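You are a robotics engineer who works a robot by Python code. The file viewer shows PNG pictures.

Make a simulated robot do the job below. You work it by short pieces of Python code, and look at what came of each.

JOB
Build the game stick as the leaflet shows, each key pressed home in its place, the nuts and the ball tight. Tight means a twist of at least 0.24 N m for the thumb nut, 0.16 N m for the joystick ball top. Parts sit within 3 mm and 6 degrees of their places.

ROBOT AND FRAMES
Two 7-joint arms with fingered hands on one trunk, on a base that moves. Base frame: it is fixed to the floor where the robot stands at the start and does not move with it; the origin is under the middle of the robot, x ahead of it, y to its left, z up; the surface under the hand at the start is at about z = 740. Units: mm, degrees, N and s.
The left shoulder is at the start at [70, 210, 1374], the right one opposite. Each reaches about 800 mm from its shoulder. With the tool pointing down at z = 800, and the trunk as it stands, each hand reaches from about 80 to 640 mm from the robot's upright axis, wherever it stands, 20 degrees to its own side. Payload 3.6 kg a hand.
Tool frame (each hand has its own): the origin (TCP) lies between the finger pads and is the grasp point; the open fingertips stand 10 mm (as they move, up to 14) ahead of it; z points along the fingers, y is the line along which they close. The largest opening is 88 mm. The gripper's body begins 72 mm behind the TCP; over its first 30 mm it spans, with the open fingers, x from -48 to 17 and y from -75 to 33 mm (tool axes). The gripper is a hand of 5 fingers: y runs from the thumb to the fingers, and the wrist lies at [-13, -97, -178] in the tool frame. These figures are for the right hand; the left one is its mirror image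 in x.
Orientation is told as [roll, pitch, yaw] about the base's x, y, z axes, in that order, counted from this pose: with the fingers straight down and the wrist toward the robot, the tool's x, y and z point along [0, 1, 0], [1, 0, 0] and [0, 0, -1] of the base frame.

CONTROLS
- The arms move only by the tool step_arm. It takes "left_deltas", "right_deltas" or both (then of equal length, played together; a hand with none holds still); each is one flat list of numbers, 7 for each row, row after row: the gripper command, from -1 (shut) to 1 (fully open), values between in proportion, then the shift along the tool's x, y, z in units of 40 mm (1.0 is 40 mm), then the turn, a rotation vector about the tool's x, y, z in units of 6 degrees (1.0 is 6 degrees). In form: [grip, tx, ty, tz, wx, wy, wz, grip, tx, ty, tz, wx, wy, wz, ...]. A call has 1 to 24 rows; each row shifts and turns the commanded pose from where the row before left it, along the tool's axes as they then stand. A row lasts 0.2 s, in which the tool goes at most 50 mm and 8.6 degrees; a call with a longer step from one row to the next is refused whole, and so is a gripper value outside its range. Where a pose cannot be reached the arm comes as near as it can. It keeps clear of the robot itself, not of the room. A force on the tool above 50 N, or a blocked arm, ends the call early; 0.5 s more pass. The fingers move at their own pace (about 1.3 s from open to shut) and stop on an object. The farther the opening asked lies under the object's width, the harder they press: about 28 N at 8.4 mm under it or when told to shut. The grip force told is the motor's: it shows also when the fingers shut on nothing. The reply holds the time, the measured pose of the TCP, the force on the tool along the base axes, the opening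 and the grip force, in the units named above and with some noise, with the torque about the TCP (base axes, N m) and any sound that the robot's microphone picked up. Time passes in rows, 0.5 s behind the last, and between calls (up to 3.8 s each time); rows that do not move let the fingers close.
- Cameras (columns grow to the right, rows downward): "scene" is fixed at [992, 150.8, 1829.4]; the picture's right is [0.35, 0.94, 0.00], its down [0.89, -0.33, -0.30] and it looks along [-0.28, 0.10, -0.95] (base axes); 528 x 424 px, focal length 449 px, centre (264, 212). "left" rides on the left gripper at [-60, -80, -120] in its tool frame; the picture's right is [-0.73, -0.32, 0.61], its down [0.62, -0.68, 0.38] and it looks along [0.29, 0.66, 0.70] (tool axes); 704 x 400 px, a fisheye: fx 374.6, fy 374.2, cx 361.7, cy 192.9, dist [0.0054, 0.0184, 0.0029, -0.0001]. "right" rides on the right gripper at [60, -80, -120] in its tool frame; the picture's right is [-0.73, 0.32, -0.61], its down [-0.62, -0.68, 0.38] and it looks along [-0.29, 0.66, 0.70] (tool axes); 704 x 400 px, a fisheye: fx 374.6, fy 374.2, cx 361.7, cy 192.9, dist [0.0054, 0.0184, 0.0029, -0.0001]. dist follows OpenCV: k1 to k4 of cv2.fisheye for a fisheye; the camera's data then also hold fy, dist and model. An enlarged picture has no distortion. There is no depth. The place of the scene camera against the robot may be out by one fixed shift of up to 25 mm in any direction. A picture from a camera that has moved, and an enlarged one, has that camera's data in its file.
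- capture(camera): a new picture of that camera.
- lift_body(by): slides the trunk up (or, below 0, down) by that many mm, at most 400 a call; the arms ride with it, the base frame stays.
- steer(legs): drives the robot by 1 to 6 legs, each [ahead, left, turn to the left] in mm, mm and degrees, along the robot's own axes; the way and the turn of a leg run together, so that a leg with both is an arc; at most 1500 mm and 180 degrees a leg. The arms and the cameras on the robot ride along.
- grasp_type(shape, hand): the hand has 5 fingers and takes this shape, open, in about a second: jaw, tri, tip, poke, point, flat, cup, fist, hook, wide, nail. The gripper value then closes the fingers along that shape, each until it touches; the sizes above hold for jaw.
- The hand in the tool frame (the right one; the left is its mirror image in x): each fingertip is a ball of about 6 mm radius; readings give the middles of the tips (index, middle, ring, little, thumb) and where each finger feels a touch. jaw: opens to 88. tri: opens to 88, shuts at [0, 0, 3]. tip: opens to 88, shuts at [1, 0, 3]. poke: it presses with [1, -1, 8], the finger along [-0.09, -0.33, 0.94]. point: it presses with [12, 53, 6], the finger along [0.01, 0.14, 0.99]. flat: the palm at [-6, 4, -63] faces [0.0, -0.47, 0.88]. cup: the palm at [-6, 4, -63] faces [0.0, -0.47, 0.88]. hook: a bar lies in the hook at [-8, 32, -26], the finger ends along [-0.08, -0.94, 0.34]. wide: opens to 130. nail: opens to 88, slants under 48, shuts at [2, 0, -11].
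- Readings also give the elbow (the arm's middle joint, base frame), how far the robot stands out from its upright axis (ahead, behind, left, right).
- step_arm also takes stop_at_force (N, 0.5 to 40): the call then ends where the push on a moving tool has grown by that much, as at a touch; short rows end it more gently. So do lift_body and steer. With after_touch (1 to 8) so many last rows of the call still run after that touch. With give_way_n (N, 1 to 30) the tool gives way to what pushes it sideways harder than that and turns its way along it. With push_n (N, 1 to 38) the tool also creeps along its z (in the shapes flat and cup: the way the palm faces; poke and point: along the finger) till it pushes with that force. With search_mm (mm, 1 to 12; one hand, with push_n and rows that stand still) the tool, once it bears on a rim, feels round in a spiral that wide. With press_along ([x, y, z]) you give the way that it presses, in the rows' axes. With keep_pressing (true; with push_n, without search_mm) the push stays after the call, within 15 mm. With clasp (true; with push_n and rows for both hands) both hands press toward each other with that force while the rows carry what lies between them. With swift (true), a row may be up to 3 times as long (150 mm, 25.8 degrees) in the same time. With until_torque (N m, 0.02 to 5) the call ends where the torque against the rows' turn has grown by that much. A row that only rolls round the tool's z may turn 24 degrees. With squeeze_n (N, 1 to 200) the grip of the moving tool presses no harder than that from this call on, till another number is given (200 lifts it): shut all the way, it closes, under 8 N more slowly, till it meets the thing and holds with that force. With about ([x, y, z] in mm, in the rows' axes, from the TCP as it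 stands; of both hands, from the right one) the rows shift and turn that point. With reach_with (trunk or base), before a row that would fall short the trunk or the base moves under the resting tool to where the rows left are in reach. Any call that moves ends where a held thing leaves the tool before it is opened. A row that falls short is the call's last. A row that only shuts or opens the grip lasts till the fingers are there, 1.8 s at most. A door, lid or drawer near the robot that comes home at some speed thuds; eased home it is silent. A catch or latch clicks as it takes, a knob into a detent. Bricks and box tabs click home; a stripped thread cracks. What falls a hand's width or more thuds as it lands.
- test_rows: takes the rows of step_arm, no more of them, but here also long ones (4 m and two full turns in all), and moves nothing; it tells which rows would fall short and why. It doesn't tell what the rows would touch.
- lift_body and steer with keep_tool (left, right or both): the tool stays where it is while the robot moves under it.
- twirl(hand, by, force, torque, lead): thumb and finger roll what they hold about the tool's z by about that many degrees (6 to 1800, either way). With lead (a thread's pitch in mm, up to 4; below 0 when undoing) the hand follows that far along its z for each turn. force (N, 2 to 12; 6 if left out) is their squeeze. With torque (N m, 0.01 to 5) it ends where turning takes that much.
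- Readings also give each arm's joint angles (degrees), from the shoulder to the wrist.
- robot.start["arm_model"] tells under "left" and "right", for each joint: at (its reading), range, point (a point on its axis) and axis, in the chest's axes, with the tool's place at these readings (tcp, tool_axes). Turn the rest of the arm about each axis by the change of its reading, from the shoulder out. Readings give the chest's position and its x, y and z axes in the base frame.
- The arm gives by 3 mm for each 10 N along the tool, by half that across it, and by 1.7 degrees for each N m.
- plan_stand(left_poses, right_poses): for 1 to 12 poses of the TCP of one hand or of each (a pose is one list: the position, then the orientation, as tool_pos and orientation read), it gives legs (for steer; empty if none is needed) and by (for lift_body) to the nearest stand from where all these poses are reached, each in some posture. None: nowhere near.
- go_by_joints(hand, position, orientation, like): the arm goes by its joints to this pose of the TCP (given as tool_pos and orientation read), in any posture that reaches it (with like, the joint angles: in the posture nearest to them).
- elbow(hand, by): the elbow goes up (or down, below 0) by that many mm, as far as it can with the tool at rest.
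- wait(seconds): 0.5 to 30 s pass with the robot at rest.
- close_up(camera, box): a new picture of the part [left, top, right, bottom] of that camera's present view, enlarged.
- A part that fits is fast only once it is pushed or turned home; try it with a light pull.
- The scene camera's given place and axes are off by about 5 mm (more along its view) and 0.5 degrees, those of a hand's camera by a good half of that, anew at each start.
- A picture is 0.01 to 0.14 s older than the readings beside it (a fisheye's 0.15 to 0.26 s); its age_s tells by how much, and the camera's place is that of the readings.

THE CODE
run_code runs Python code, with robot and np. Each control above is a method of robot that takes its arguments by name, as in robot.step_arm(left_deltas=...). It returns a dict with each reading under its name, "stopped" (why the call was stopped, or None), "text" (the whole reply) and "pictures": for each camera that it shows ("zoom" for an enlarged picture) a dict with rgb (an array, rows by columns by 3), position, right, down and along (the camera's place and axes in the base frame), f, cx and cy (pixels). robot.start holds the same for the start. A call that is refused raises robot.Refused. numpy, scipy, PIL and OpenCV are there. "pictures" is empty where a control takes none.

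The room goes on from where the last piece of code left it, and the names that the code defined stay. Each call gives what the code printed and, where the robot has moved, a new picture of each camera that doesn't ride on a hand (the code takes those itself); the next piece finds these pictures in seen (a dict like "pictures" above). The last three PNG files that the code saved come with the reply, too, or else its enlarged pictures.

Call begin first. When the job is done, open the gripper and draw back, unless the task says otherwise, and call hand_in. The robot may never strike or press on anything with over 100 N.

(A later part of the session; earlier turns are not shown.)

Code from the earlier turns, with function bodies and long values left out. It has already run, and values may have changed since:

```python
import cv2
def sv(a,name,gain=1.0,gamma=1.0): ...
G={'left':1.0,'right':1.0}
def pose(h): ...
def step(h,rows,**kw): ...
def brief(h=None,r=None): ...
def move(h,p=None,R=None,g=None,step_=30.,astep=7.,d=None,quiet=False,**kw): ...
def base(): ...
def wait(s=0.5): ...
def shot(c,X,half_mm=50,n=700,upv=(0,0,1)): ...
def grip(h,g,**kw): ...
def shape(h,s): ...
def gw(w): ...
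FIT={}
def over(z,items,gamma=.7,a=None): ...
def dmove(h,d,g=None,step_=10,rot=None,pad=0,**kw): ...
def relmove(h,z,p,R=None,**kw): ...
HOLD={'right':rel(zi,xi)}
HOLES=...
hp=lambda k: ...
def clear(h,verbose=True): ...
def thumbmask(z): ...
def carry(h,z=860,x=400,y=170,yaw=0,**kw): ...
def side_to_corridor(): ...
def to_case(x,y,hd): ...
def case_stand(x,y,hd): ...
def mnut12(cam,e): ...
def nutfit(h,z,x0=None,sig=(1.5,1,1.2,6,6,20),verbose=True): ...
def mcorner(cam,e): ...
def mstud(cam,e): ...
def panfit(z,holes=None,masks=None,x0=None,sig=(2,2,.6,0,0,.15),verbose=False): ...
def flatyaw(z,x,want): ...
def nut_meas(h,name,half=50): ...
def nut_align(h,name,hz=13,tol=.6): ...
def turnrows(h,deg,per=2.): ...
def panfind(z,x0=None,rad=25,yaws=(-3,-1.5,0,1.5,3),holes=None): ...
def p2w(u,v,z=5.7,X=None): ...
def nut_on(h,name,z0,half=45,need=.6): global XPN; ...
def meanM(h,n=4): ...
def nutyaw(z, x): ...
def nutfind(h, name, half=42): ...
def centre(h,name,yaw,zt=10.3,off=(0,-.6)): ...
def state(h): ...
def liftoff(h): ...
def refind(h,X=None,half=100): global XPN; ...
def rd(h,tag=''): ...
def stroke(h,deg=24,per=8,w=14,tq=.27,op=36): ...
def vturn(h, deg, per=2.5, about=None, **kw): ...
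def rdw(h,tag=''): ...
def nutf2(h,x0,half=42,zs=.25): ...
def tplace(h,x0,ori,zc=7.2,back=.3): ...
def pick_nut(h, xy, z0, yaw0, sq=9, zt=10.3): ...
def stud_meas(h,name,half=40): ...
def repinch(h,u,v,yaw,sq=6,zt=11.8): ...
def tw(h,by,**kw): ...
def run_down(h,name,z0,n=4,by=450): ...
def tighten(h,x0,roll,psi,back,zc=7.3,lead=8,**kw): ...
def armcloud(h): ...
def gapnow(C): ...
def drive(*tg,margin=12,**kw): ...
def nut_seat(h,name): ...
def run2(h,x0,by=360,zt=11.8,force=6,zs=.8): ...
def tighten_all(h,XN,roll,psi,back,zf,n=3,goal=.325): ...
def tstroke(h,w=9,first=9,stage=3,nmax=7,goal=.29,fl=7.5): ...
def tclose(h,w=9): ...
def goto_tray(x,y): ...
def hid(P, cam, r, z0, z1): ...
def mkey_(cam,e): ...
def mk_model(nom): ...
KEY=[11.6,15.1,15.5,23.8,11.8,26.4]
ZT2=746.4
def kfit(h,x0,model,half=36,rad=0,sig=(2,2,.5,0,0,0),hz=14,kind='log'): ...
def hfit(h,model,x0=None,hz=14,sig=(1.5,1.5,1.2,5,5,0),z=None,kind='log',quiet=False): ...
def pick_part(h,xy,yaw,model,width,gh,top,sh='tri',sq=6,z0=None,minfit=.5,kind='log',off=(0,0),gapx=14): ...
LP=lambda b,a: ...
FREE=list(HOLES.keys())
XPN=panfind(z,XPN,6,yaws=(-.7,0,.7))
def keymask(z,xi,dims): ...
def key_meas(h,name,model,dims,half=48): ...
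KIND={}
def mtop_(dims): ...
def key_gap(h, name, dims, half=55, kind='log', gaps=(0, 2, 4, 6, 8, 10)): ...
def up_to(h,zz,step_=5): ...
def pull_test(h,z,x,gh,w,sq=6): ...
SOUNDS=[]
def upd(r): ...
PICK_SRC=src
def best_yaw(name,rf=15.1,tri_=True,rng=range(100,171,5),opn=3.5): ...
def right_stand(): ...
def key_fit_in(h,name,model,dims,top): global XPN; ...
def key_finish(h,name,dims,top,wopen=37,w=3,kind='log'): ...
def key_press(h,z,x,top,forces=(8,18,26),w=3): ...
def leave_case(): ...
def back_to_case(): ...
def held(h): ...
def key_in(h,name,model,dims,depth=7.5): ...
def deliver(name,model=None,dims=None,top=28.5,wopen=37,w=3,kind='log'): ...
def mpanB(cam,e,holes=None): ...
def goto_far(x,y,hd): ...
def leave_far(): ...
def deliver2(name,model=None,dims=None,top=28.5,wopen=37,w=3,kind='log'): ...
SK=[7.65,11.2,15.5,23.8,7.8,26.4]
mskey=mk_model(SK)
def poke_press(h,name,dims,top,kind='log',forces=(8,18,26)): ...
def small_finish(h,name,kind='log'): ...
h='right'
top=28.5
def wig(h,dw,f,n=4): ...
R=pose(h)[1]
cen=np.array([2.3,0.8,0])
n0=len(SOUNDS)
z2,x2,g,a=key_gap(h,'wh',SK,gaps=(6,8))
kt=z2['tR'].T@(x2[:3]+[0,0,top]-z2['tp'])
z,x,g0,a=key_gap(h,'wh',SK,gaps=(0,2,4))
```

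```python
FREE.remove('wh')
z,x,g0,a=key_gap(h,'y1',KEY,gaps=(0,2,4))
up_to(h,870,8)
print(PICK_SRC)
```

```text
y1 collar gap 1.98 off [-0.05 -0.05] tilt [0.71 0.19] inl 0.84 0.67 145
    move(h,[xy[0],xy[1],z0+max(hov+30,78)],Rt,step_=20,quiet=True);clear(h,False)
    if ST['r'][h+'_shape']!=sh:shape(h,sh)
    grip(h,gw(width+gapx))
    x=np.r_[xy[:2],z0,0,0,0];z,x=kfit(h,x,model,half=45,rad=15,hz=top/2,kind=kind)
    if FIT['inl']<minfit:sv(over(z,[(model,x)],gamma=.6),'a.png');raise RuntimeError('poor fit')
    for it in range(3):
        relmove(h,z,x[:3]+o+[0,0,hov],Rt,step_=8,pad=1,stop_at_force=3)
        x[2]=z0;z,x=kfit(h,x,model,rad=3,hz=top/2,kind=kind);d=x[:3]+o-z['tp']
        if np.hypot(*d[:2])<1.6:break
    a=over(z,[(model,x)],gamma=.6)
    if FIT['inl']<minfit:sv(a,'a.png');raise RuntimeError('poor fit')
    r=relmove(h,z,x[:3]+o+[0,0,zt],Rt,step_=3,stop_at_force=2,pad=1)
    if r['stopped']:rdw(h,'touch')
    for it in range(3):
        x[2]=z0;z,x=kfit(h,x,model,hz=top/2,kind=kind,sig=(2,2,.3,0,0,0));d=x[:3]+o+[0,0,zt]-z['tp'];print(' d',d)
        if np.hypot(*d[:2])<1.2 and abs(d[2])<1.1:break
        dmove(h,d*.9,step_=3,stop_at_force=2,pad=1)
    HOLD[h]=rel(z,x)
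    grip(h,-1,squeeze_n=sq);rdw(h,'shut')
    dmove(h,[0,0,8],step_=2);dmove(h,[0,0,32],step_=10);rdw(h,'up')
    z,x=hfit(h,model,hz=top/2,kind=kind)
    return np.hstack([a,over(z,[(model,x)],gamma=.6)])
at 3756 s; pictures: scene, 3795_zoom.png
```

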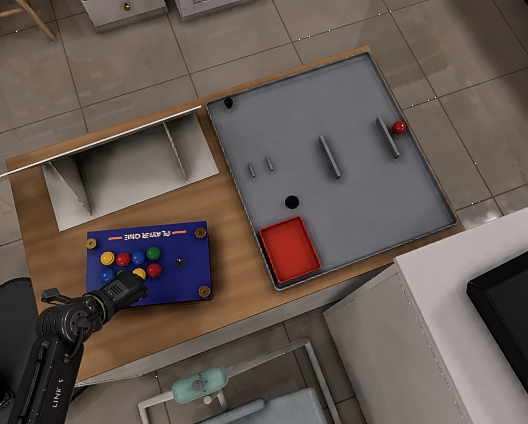

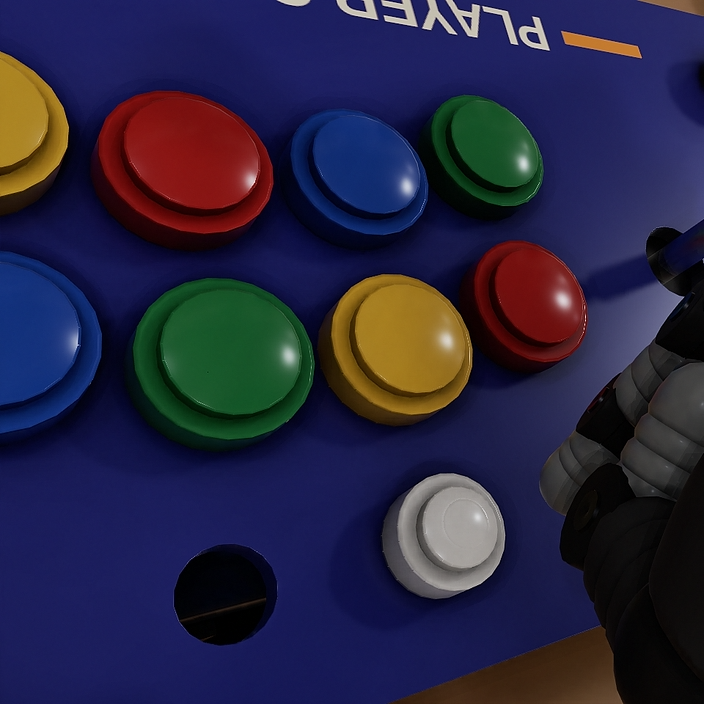

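```python
shape(h,'tri');grip(h,gw(36))
leave_case();goto_tray(-110,500)
print(base());brief(h)
z=seen['scene'] if False else None
```

```text
base [-116.6  494.    -0.3] t 3782.9
[-116.6  494.    -0.3]
right pos [285.3, 321.2, 889.0] ori [0.0, -0.2, -0.6] F [0.4, 0.5, -0.1] M [-0.02, 0.0, -0.03] gap 36.5 gf 0.0 q [50, 60, -80, 138, 22, -80, 81] | t 3782.9
at 3783 s; pictures: scene
```

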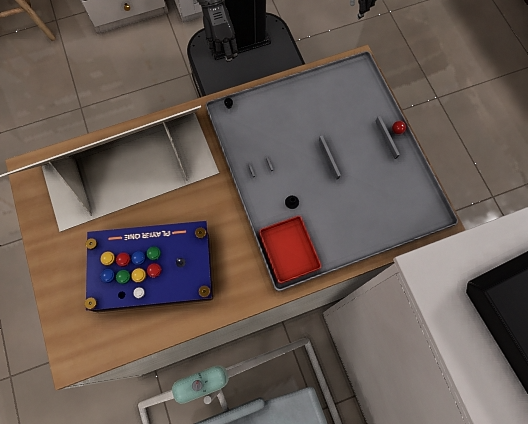

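```python
move(h,[352,295,850],[0,0,0],step_=15);clear(h,False);print(gapnow(armcloud(h)))
wait();z=shot(h,[352,292,ZT2+14],60,900);
x=np.r_[352,292,ZT2,0,0,0]
z,x=kfit(h,x,mskey,half=50,rad=15,hz=14,kind='log');print(x,FIT['inl'])
sv(over(z,[(mskey,x)],gamma=.5),'a.png');print(HOLD[h],KIND)
```

```text
right pos [351.7, 295.9, 850.8] ori [0.0, 0.1, -0.1] F [-0.2, 0.5, -0.1] M [-0.03, 0.03, 0.0] gap 36.5 gf 0.1 q [50, 58, -79, 121, 24, -67, 73] | t 3784.6
70.28501451253808
part [353.99 293.25 746.73] inl 0.88
[353.99 293.25 746.73   0.     0.     0.  ] 0.8761904761904762
(array([-1.49,  0.16, 20.63]), array([[ 0.5 ,  0.86,  0.05],
       [ 0.87, -0.5 , -0.01],
       [ 0.02,  0.05, -1.  ]])) {}
at 3786 s; pictures: scene, a.png
```

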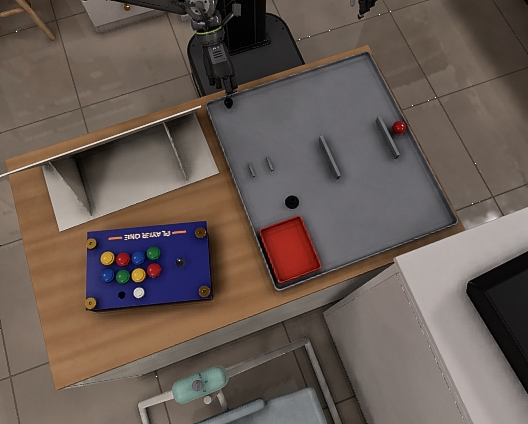

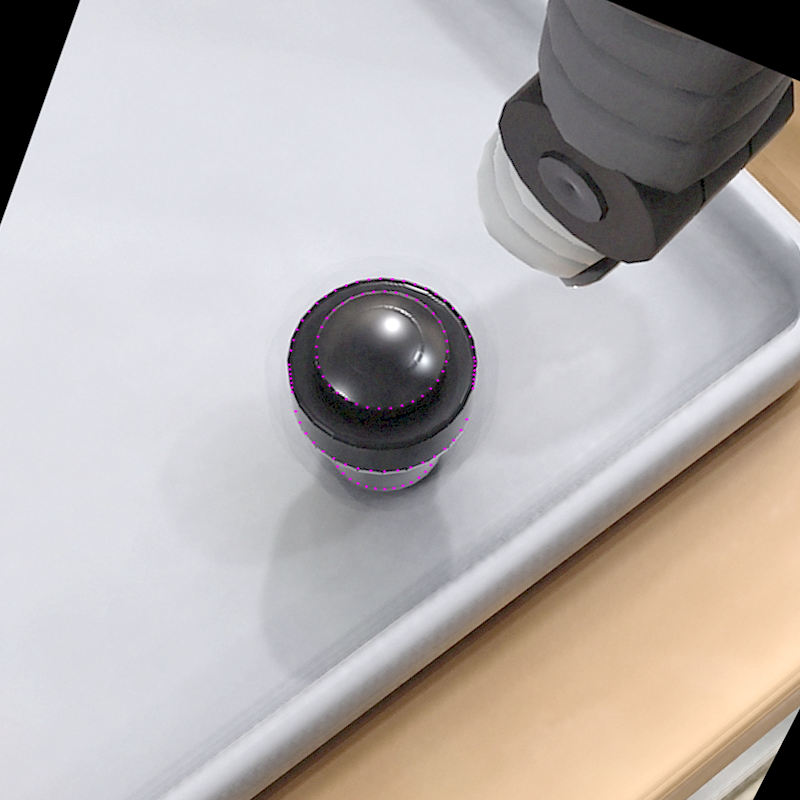

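```python
a=pick_part(h,(354,293),0,mskey,22.4,20,28.5)
grip(h,gw(22.4-10.5),squeeze_n=6);rdw(h,'hold');held(h)
sv(a,'a.png');print(HOLD[h]);print(best_yaw('bk',11.2))
```

```text
part [353.78 292.3  746.55] inl 0.93
part [353.52 293.91 746.28] inl 0.91
part [353.33 293.68 746.34] inl 0.84
 d [-0.01  0.41 -0.47]
shut p [353.6, 293.2, 769.6] o [0.0, -0.1, 0.2] F [-0.2  0.1 -0.3] M [-0.03, 0.01, -0.04] gap 19.4 6.3 [[6.9, 13.9, 3.3], [0.1, -14.9, 1.8]] [[5.9, 11.3, 3.2], [-5.4, 11.2, 3.3], [-0.2, -9.7, 2.6]]  
up p [353.1, 291.9, 811.3] o [0.0, -0.2, 0.3] F [-0.4  0.4  0.3] M [0.01, -0.03, 0.0] gap 19.4 5.7 [[6.9, 13.9, 3.3], [1.3, -14.3, 2.0]] [[5.9, 10.7, 3.2], [-6.0, 10.4, 3.0], [0.2, -10.0, 1.9]]  
held [ 0.91  0.62 23.3 ] tilt [0.96 0.26] inl 0.93
hold p [353.2, 292.2, 811.0] o [0.0, -0.1, 0.3] F [-0.2 -0.2 -0.1] M [-0.01, -0.01, -0.01] gap 19.4 6.6 [[6.9, 13.9, 3.3], [1.3, -14.3, 2.0]] [[5.6, 11.1, 3.4], [-5.9, 11.2, 2.4], [0.4, -9.7, 2.5]]  
holding: gap 19.4 force 6.6 touches 3
(array([ 0.91,  0.62, 23.3 ]), array([[-0.  ,  1.  , -0.02],
       [ 1.  ,  0.  ,  0.01],
       [ 0.01, -0.02, -1.  ]]))
(115, 6.5)
at 3797 s; pictures: scene, a.png
```

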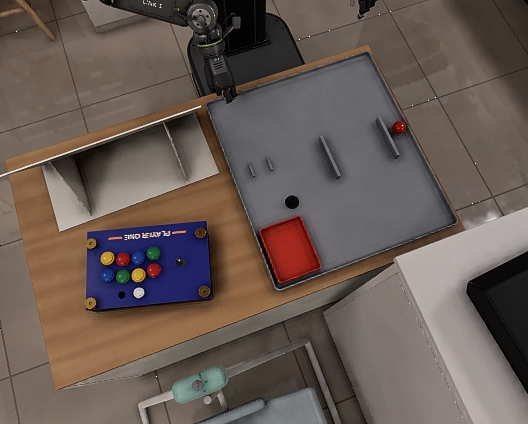

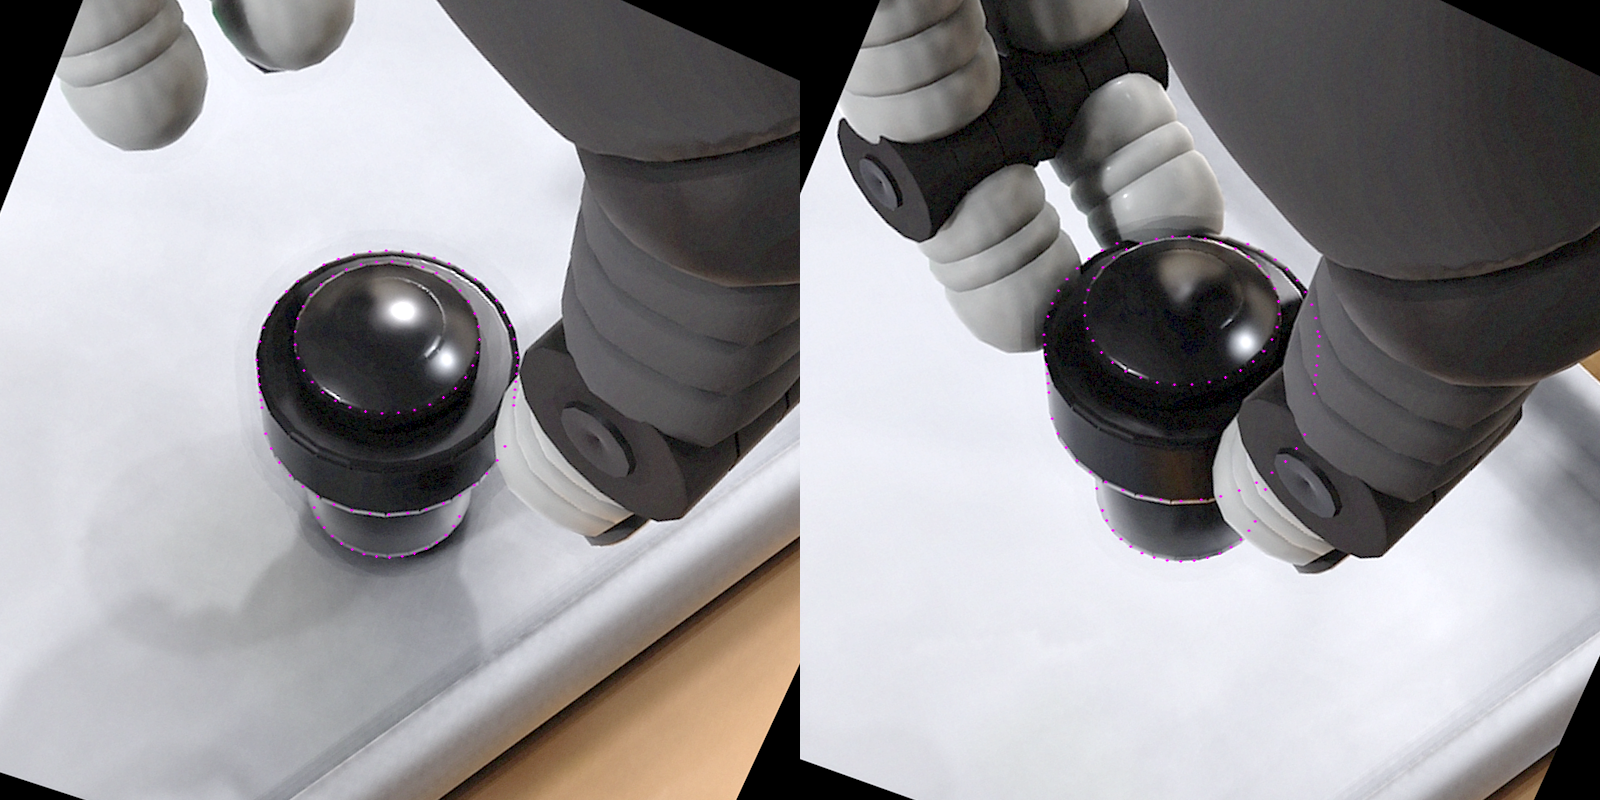

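```python
dmove(h,[0,0,50],step_=15);carry(h,z=890,step_=20,quiet=True);held(h)
back_to_case();held(h)
name='bk';c=p2w(*HOLES[name][:2])
move(h,[c[0],c[1],880],[0,0,118],step_=20,quiet=True);clear(h,False)
move(h,[c[0],c[1],850],[0,0,118],step_=10,quiet=True)
wait();z=shot(h,p2w(*HOLES[name][:2]),80,1000);XPN=panfind(z,XPN,5,yaws=(-.7,0,.7),holes=['bk']);print(XPN)
z2,x2=hfit(h,mskey,kind='log',sig=(1.5,1.5,.6,4,4,0))
sv(np.hstack([cv2.resize(over(z,[(lambda c,e:mpanB(c,e,['bk']),XPN)],gamma=.6),(800,800)),cv2.resize(over(z2,[(mskey,x2)],gamma=.5),(800,800))]),'a.png')
```

```text
holding: gap 19.4 force 5.4 touches 3
base [ 702.6 -630.8  112. ] t 3823.2
holding: gap 17.8 force 5.9 touches 3
panel [718.44 -23.01 789.     0.     0.    75.73] 156 0.5
[718.44 -23.01 789.     0.     0.    75.73]
held [ 0.31 -0.1  23.45] tilt [-0.64 -0.22] inl 0.87
at 3827 s; pictures: scene, a.png
```

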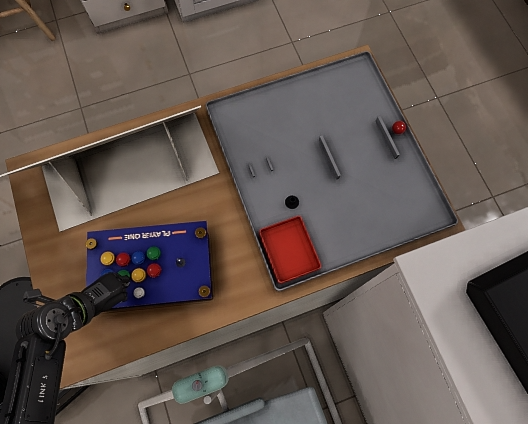

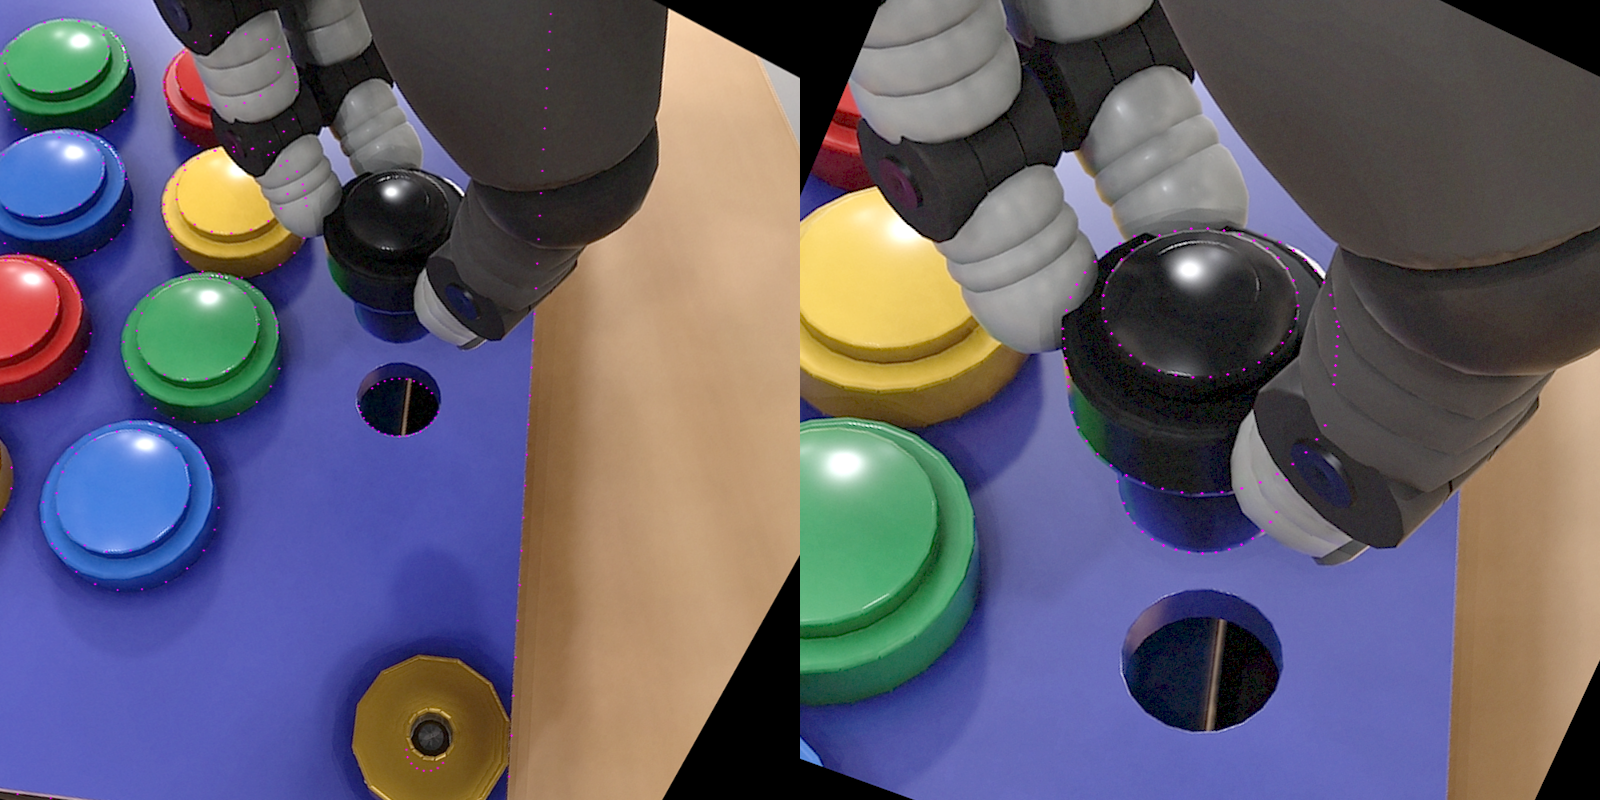

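```python
a,c=key_in(h,'bk',mskey,SK,depth=8.5);print(c);sv(a,'a.png')
```

```text
key-hole [ 0.55  0.08 31.45] tilt [-0.77 -0.57] inl 0.86 0.59 73 in hand [ 0.28 -0.14 23.48]
key-hole [ 0.63 -1.35  2.02] tilt [-1.08 -0.47] inl 0.87 0.6 70 in hand [ 0.32 -0.23 23.5 ]
key-hole [-0.79  0.97  2.12] tilt [-1.65  0.09] inl 0.81 0.66 71 in hand [ 0.66 -0.31 23.55]
key-hole [-1.52  0.47  2.41] tilt [-2.51  0.42] inl 0.77 0.63 66 in hand [ 0.99 -0.68 23.59]
key-hole [-0.17 -0.82  2.96] tilt [-1.6  -0.43] inl 0.89 0.59 68 in hand [ 0.42 -0.36 23.57]
down p [759.7, -94.3, 815.7] o [-0.2, 0.0, 118.2] F [-0.6 -0.9 -1. ] M [-0.05, 0.0, 0.01] gap 17.9 5.3 [[7.7, 14.4, 2.8], [0.3, -15.3, 2.0]] [[6.2, 10.6, 2.7], [-6.0, 10.1, 3.2], [0.5, -9.9, 3.8]]  stopped in row 7 (right hand): the force on the tool changed by as much as was asked; the commanded pose now lies on the row's line, as far along as the tool got
key-hole [ 0.32 -0.06 -2.67] tilt [-1.85  1.23] inl 0.62 0.69 81 in hand [ 1.05 -0.03 23.61]
[ 0.32 -0.06 -2.67]
at 3837 s; pictures: scene, a.png
```

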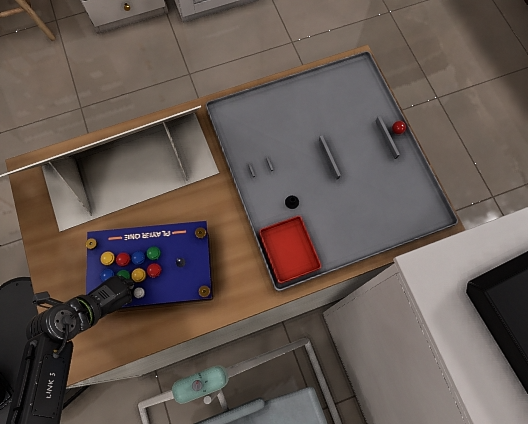

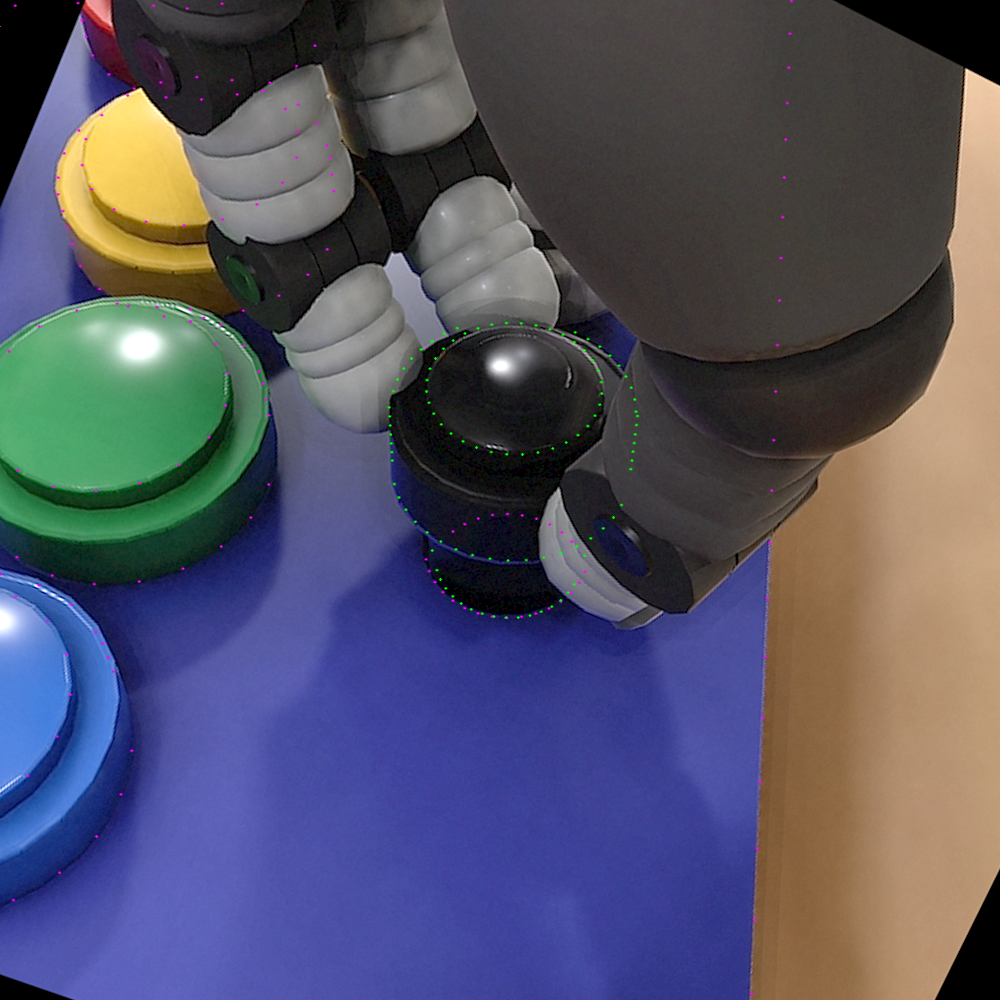

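```python
r=dmove(h,[0,0,-5],step_=1,stop_at_force=5);rdw(h,'down')
z,xp,xi,c=key_meas(h,'bk',mskey,SK)
sv(over(z,[(mskey,xi)],gamma=.5),'a.png')
```

```text
down p [759.7, -93.4, 814.1] o [-0.2, 0.0, 118.2] F [ 0.2 -0.7 -1.3] M [-0.02, -0.01, -0.04] gap 17.9 6.3 [[7.7, 14.4, 2.8], [0.3, -15.3, 2.0]] [[5.7, 11.0, 2.9], [-6.5, 10.1, 3.3], [0.1, -10.7, 2.4]]  stopped in row 5 (right hand): the force on the tool changed by as much as was asked; the commanded pose now lies on the row's line, as far along as the tool got
key-hole [-0.55  0.16 -5.13] tilt [-3.35  1.32] inl 0.71 0.6 68 in hand [ 1.61 -0.67 23.71]
at 3839 s; pictures: scene, a.png
```

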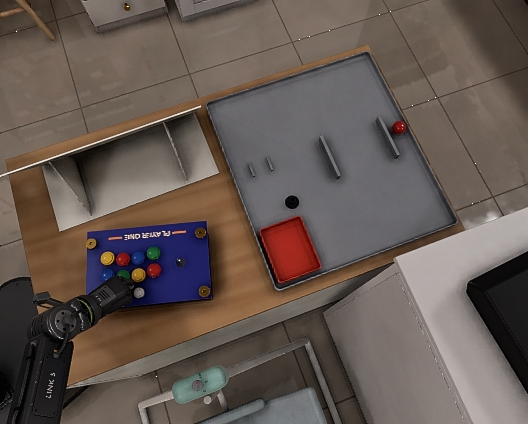

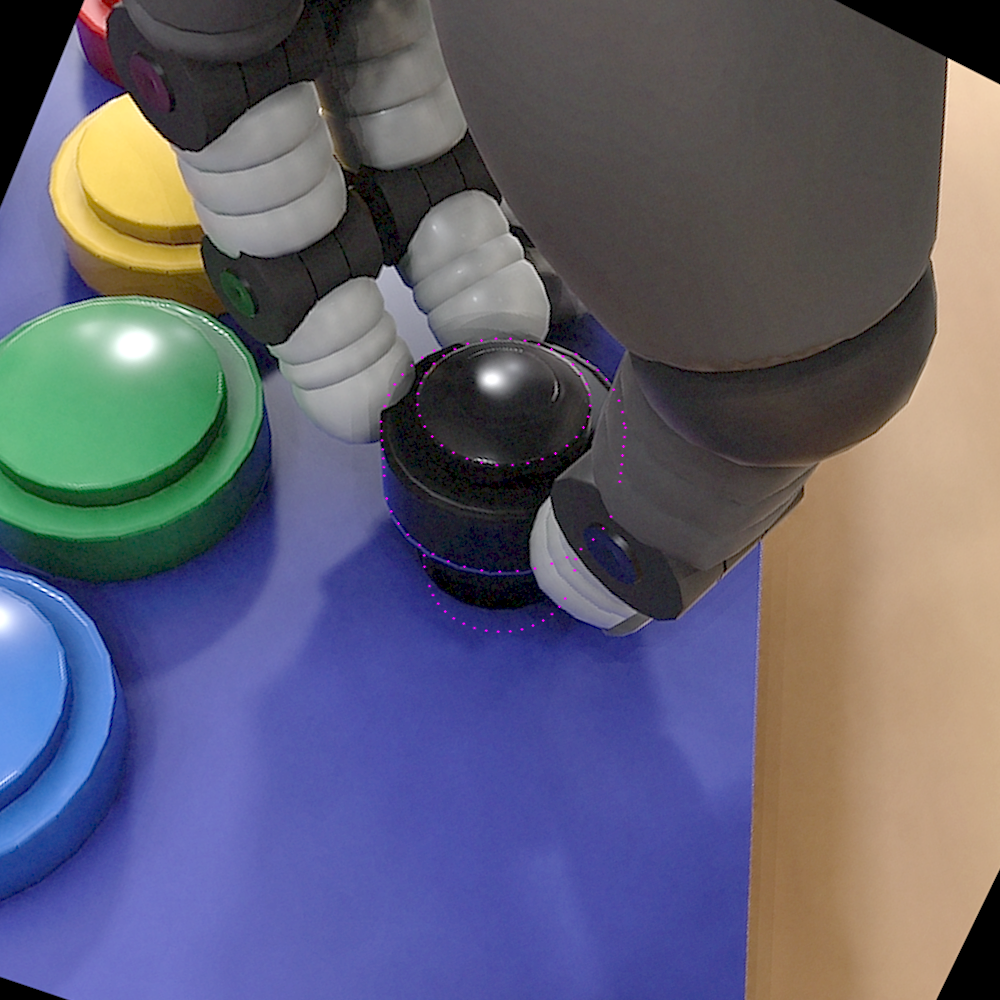

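```python
grip(h,gw(31));rdw(h,'open');up_to(h,862,5);shape(h,'poke');grip(h,1);wait()
n0=len(SOUNDS);top=28.5;cen=np.array([2.3,0.8,0]);R=pose(h)[1]
z,x,g0,a=key_gap(h,'bk',SK,gaps=(6,8,10,12,14))
assert 6<g0<15
relmove(h,z,x[:3]+[0,0,top+9+5]-R@cen,step_=6,pad=1,stop_at_force=2)
z2,x2,g,a=key_gap(h,'bk',SK,gaps=(g0-1,g0,g0+1));kt=z2['tR'].T@(x2[:3]+[0,0,top]-z2['tp']);print('key in tool',kt)
sv(a,'a.png')
```

```text
open p [759.9, -93.2, 814.5] o [-0.2, -0.1, 118.2] F [-0.4 -0.2 -0.2] M [0.0, -0.03, 0.0] gap 30.1 0.0 [[7.6, 21.5, 2.7], [0.2, -21.8, 2.2]] []  
bk collar gap 11.07 off [ 0.06 -0.09] tilt [-0.3   0.37] inl 0.71 0.61 85
bk collar gap 11.63 off [ 0.06 -0.08] tilt [-0.43  0.52] inl 0.66 0.67 96
key in tool [ 3.2  -0.75 13.58]
at 3849 s; pictures: scene, a.png
```

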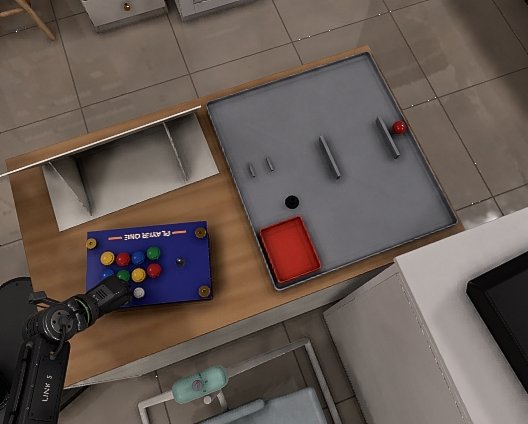

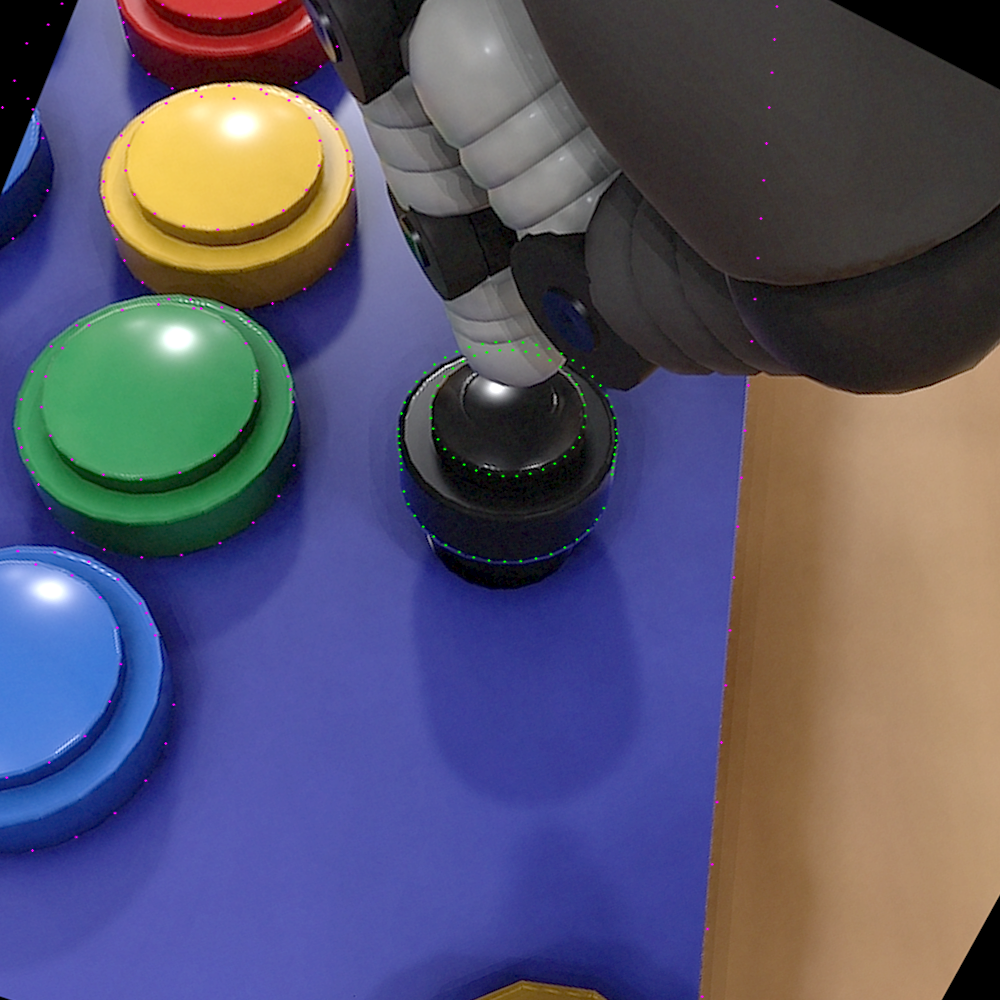

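```python
dmove(h,R@np.r_[kt[:2]-cen[:2],0],step_=2,pad=1)
r=dmove(h,[0,0,-8],step_=1.5,stop_at_force=2.5);rdw(h,'touch');p0=pose(h)[0].copy()
for f in (8,12,16,20):
    d=(p0-pose(h)[0])*[1,1,0];d*=min(1,1.5/max(np.linalg.norm(d),1e-6))*(np.linalg.norm(d)>1.2)
    wig(h,list(np.round(d,1)),f,10)
    if len(SOUNDS)>n0:break
print(SOUNDS[n0:])
z=shot(h,p2w(*HOLES['bk'][:2])+[0,0,12],28,800);sv(over(z,[],gamma=.6),'a.png')
```

```text
touch p [761.7, -96.3, 826.1] o [-0.2, -0.1, 118.2] F [-1.   0.3  1.4] M [0.01, -0.05, 0.03] gap 0.2 0.1 [[1.9, 0.1, 1.9], [4.7, -2.8, -35.1]] [[3.0, 3.5, 9.7]]  
wig [np.float64(0.0), np.float64(0.0), np.float64(0.0)] p [760.2, -96.8, 823.0] o [0.0, -0.4, 118.4] F [-0.9 -0.4  5.6] M [0.01, 0.03, -0.01] gap 0.2 0.1 [[1.9, 0.1, 1.9], [4.7, -2.8, -35.1]] [[4.3, 1.4, 9.1]]  
wig [np.float64(1.4), np.float64(0.5), np.float64(0.0)] p [758.0, -96.1, 820.5] o [0.0, -0.4, 118.4] F [-2.8  0.2 11.4] M [-0.03, 0.01, 0.0] gap 0.2 0.0 [[3.3, -2.7, 0.3], [4.7, -2.8, -35.1]] [[5.1, -2.4, 8.0]]  
  ** heard snap at 3859.1
wig [np.float64(1.5), np.float64(-0.1), np.float64(0.0)] p [762.2, -95.3, 815.3] o [0.0, -0.4, 118.3] F [-3.6  2.5 10.9] M [-0.06, 0.03, -0.06] gap 0.2 0.0 [[3.1, -6.1, 0.8], [4.7, -2.8, -35.1]] [[5.5, -5.5, 6.8]] snap 
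[(3859.1, 'snap')]
at 3859 s; pictures: scene, a.png
```

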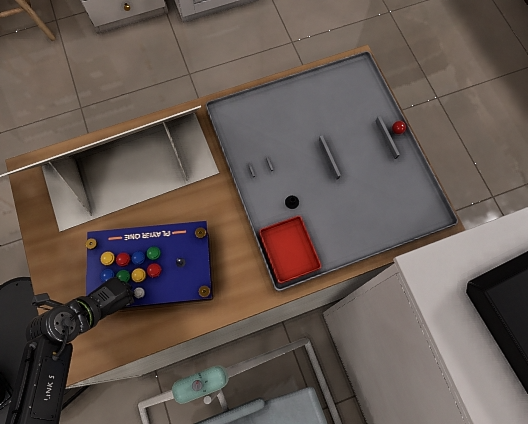

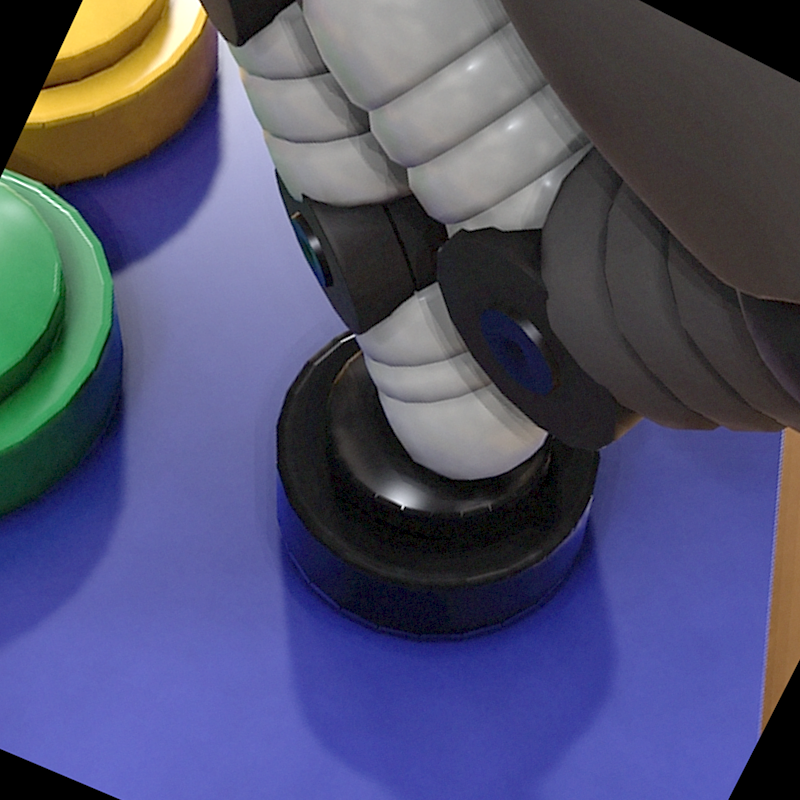

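```python
up_to(h,840,5);wait()
z,x,g0,a=key_gap(h,'bk',SK,gaps=(0,2,4))
cen=np.array([2.3,1.8,0])
relmove(h,z,x[:3]+[0,0,top+9+4]-R@cen,step_=6,pad=1,stop_at_force=2)
r=dmove(h,[0,0,-8],step_=1.5,stop_at_force=2.5);rdw(h,'touch')
for f in(12,19):
    r=step(h,[[G[h],0,0,0,0,0,0]]*8,push_n=f,press_along=[0,0,1]);rdw(h,'push %d'%f)
up_to(h,845,5)
z,x,g0,a=key_gap(h,'bk',SK,gaps=(0,2,4));FREE.remove('bk');sv(a,'a.png');print(FREE)
```

```text
bk collar gap 1.68 off [-0.13 -0.26] tilt [1.16 0.9 ] inl 0.71 0.58 81
touch p [760.3, -95.8, 819.0] o [-0.1, -0.2, 118.2] F [-0.2 -0.6  2.1] M [0.0, 0.02, -0.03] gap 0.2 0.1 [[1.6, 0.3, 2.0], [4.7, -2.8, -35.1]] [[4.5, 2.5, 8.8]]  stopped in row 5 (right hand): the force on the tool changed by as much as was asked; the commanded pose now lies on the row's line, as far along as the tool got
push 12 p [760.3, -94.5, 817.6] o [-0.1, -0.6, 118.2] F [-0.3  0.4  9. ] M [0.02, 0.06, -0.03] gap 0.2 0.1 [[1.6, 0.3, 2.0], [4.7, -2.8, -35.1]] [[4.1, 3.3, 9.2]]  
push 19 p [760.4, -94.0, 817.1] o [-0.1, -0.7, 118.0] F [ 0.1  2.  17.6] M [0.04, 0.07, 0.0] gap 0.2 0.0 [[1.6, 0.3, 2.0], [4.7, -2.8, -35.1]] [[3.3, 2.4, 10.3]]  
bk collar gap 1.45 off [-0.1   0.05] tilt [-0.08 -0.17] inl 0.67 0.59 82
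['js']
at 3873 s; pictures: scene, a.png
```

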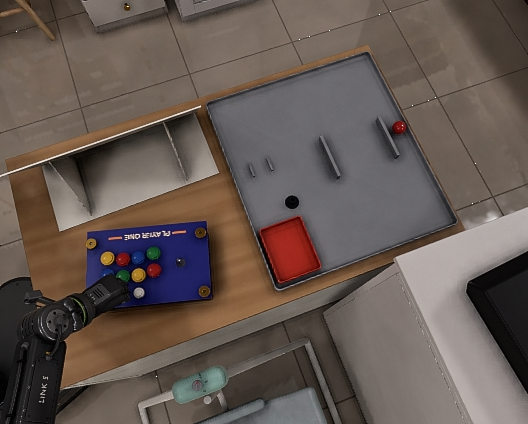

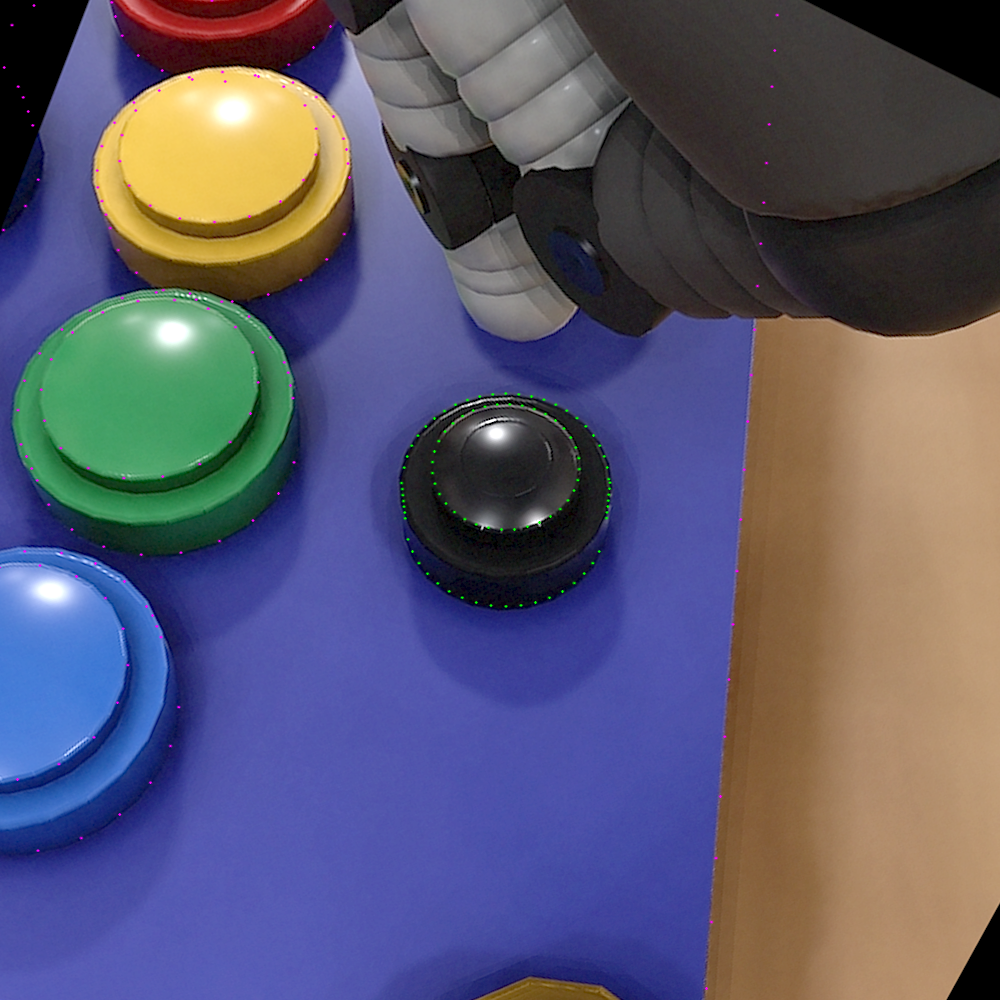

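```python
up_to(h,880,8);shape(h,'tri');grip(h,gw(50))
c=p2w(75,-5);print(c)
move(h,[c[0]+10,c[1]-50,885],[0,0,115],step_=15,quiet=True)
move(h,[c[0]+10,c[1]-45,850],[0,0,115],step_=10);wait()
z=shot(h,[c[0],c[1],813],30,1000);zSH1=z;sv(over(z,[],gamma=.6),'a.png');print(z['along'],z['position'])
```

```text
[732.08  50.9  794.7 ]
right pos [743.0, 3.5, 849.6] ori [-0.4, -0.1, 115.1] F [0.2, -0.9, -0.2] M [0.01, -0.01, -0.01] gap 51.0 gf 0.0 q [57, 56, -76, 95, 42, -49, 48] | t 3880.0
[ 0.04  0.67 -0.74] [724.63 -89.07 968.36]
at 3880 s; pictures: scene, a.png
```

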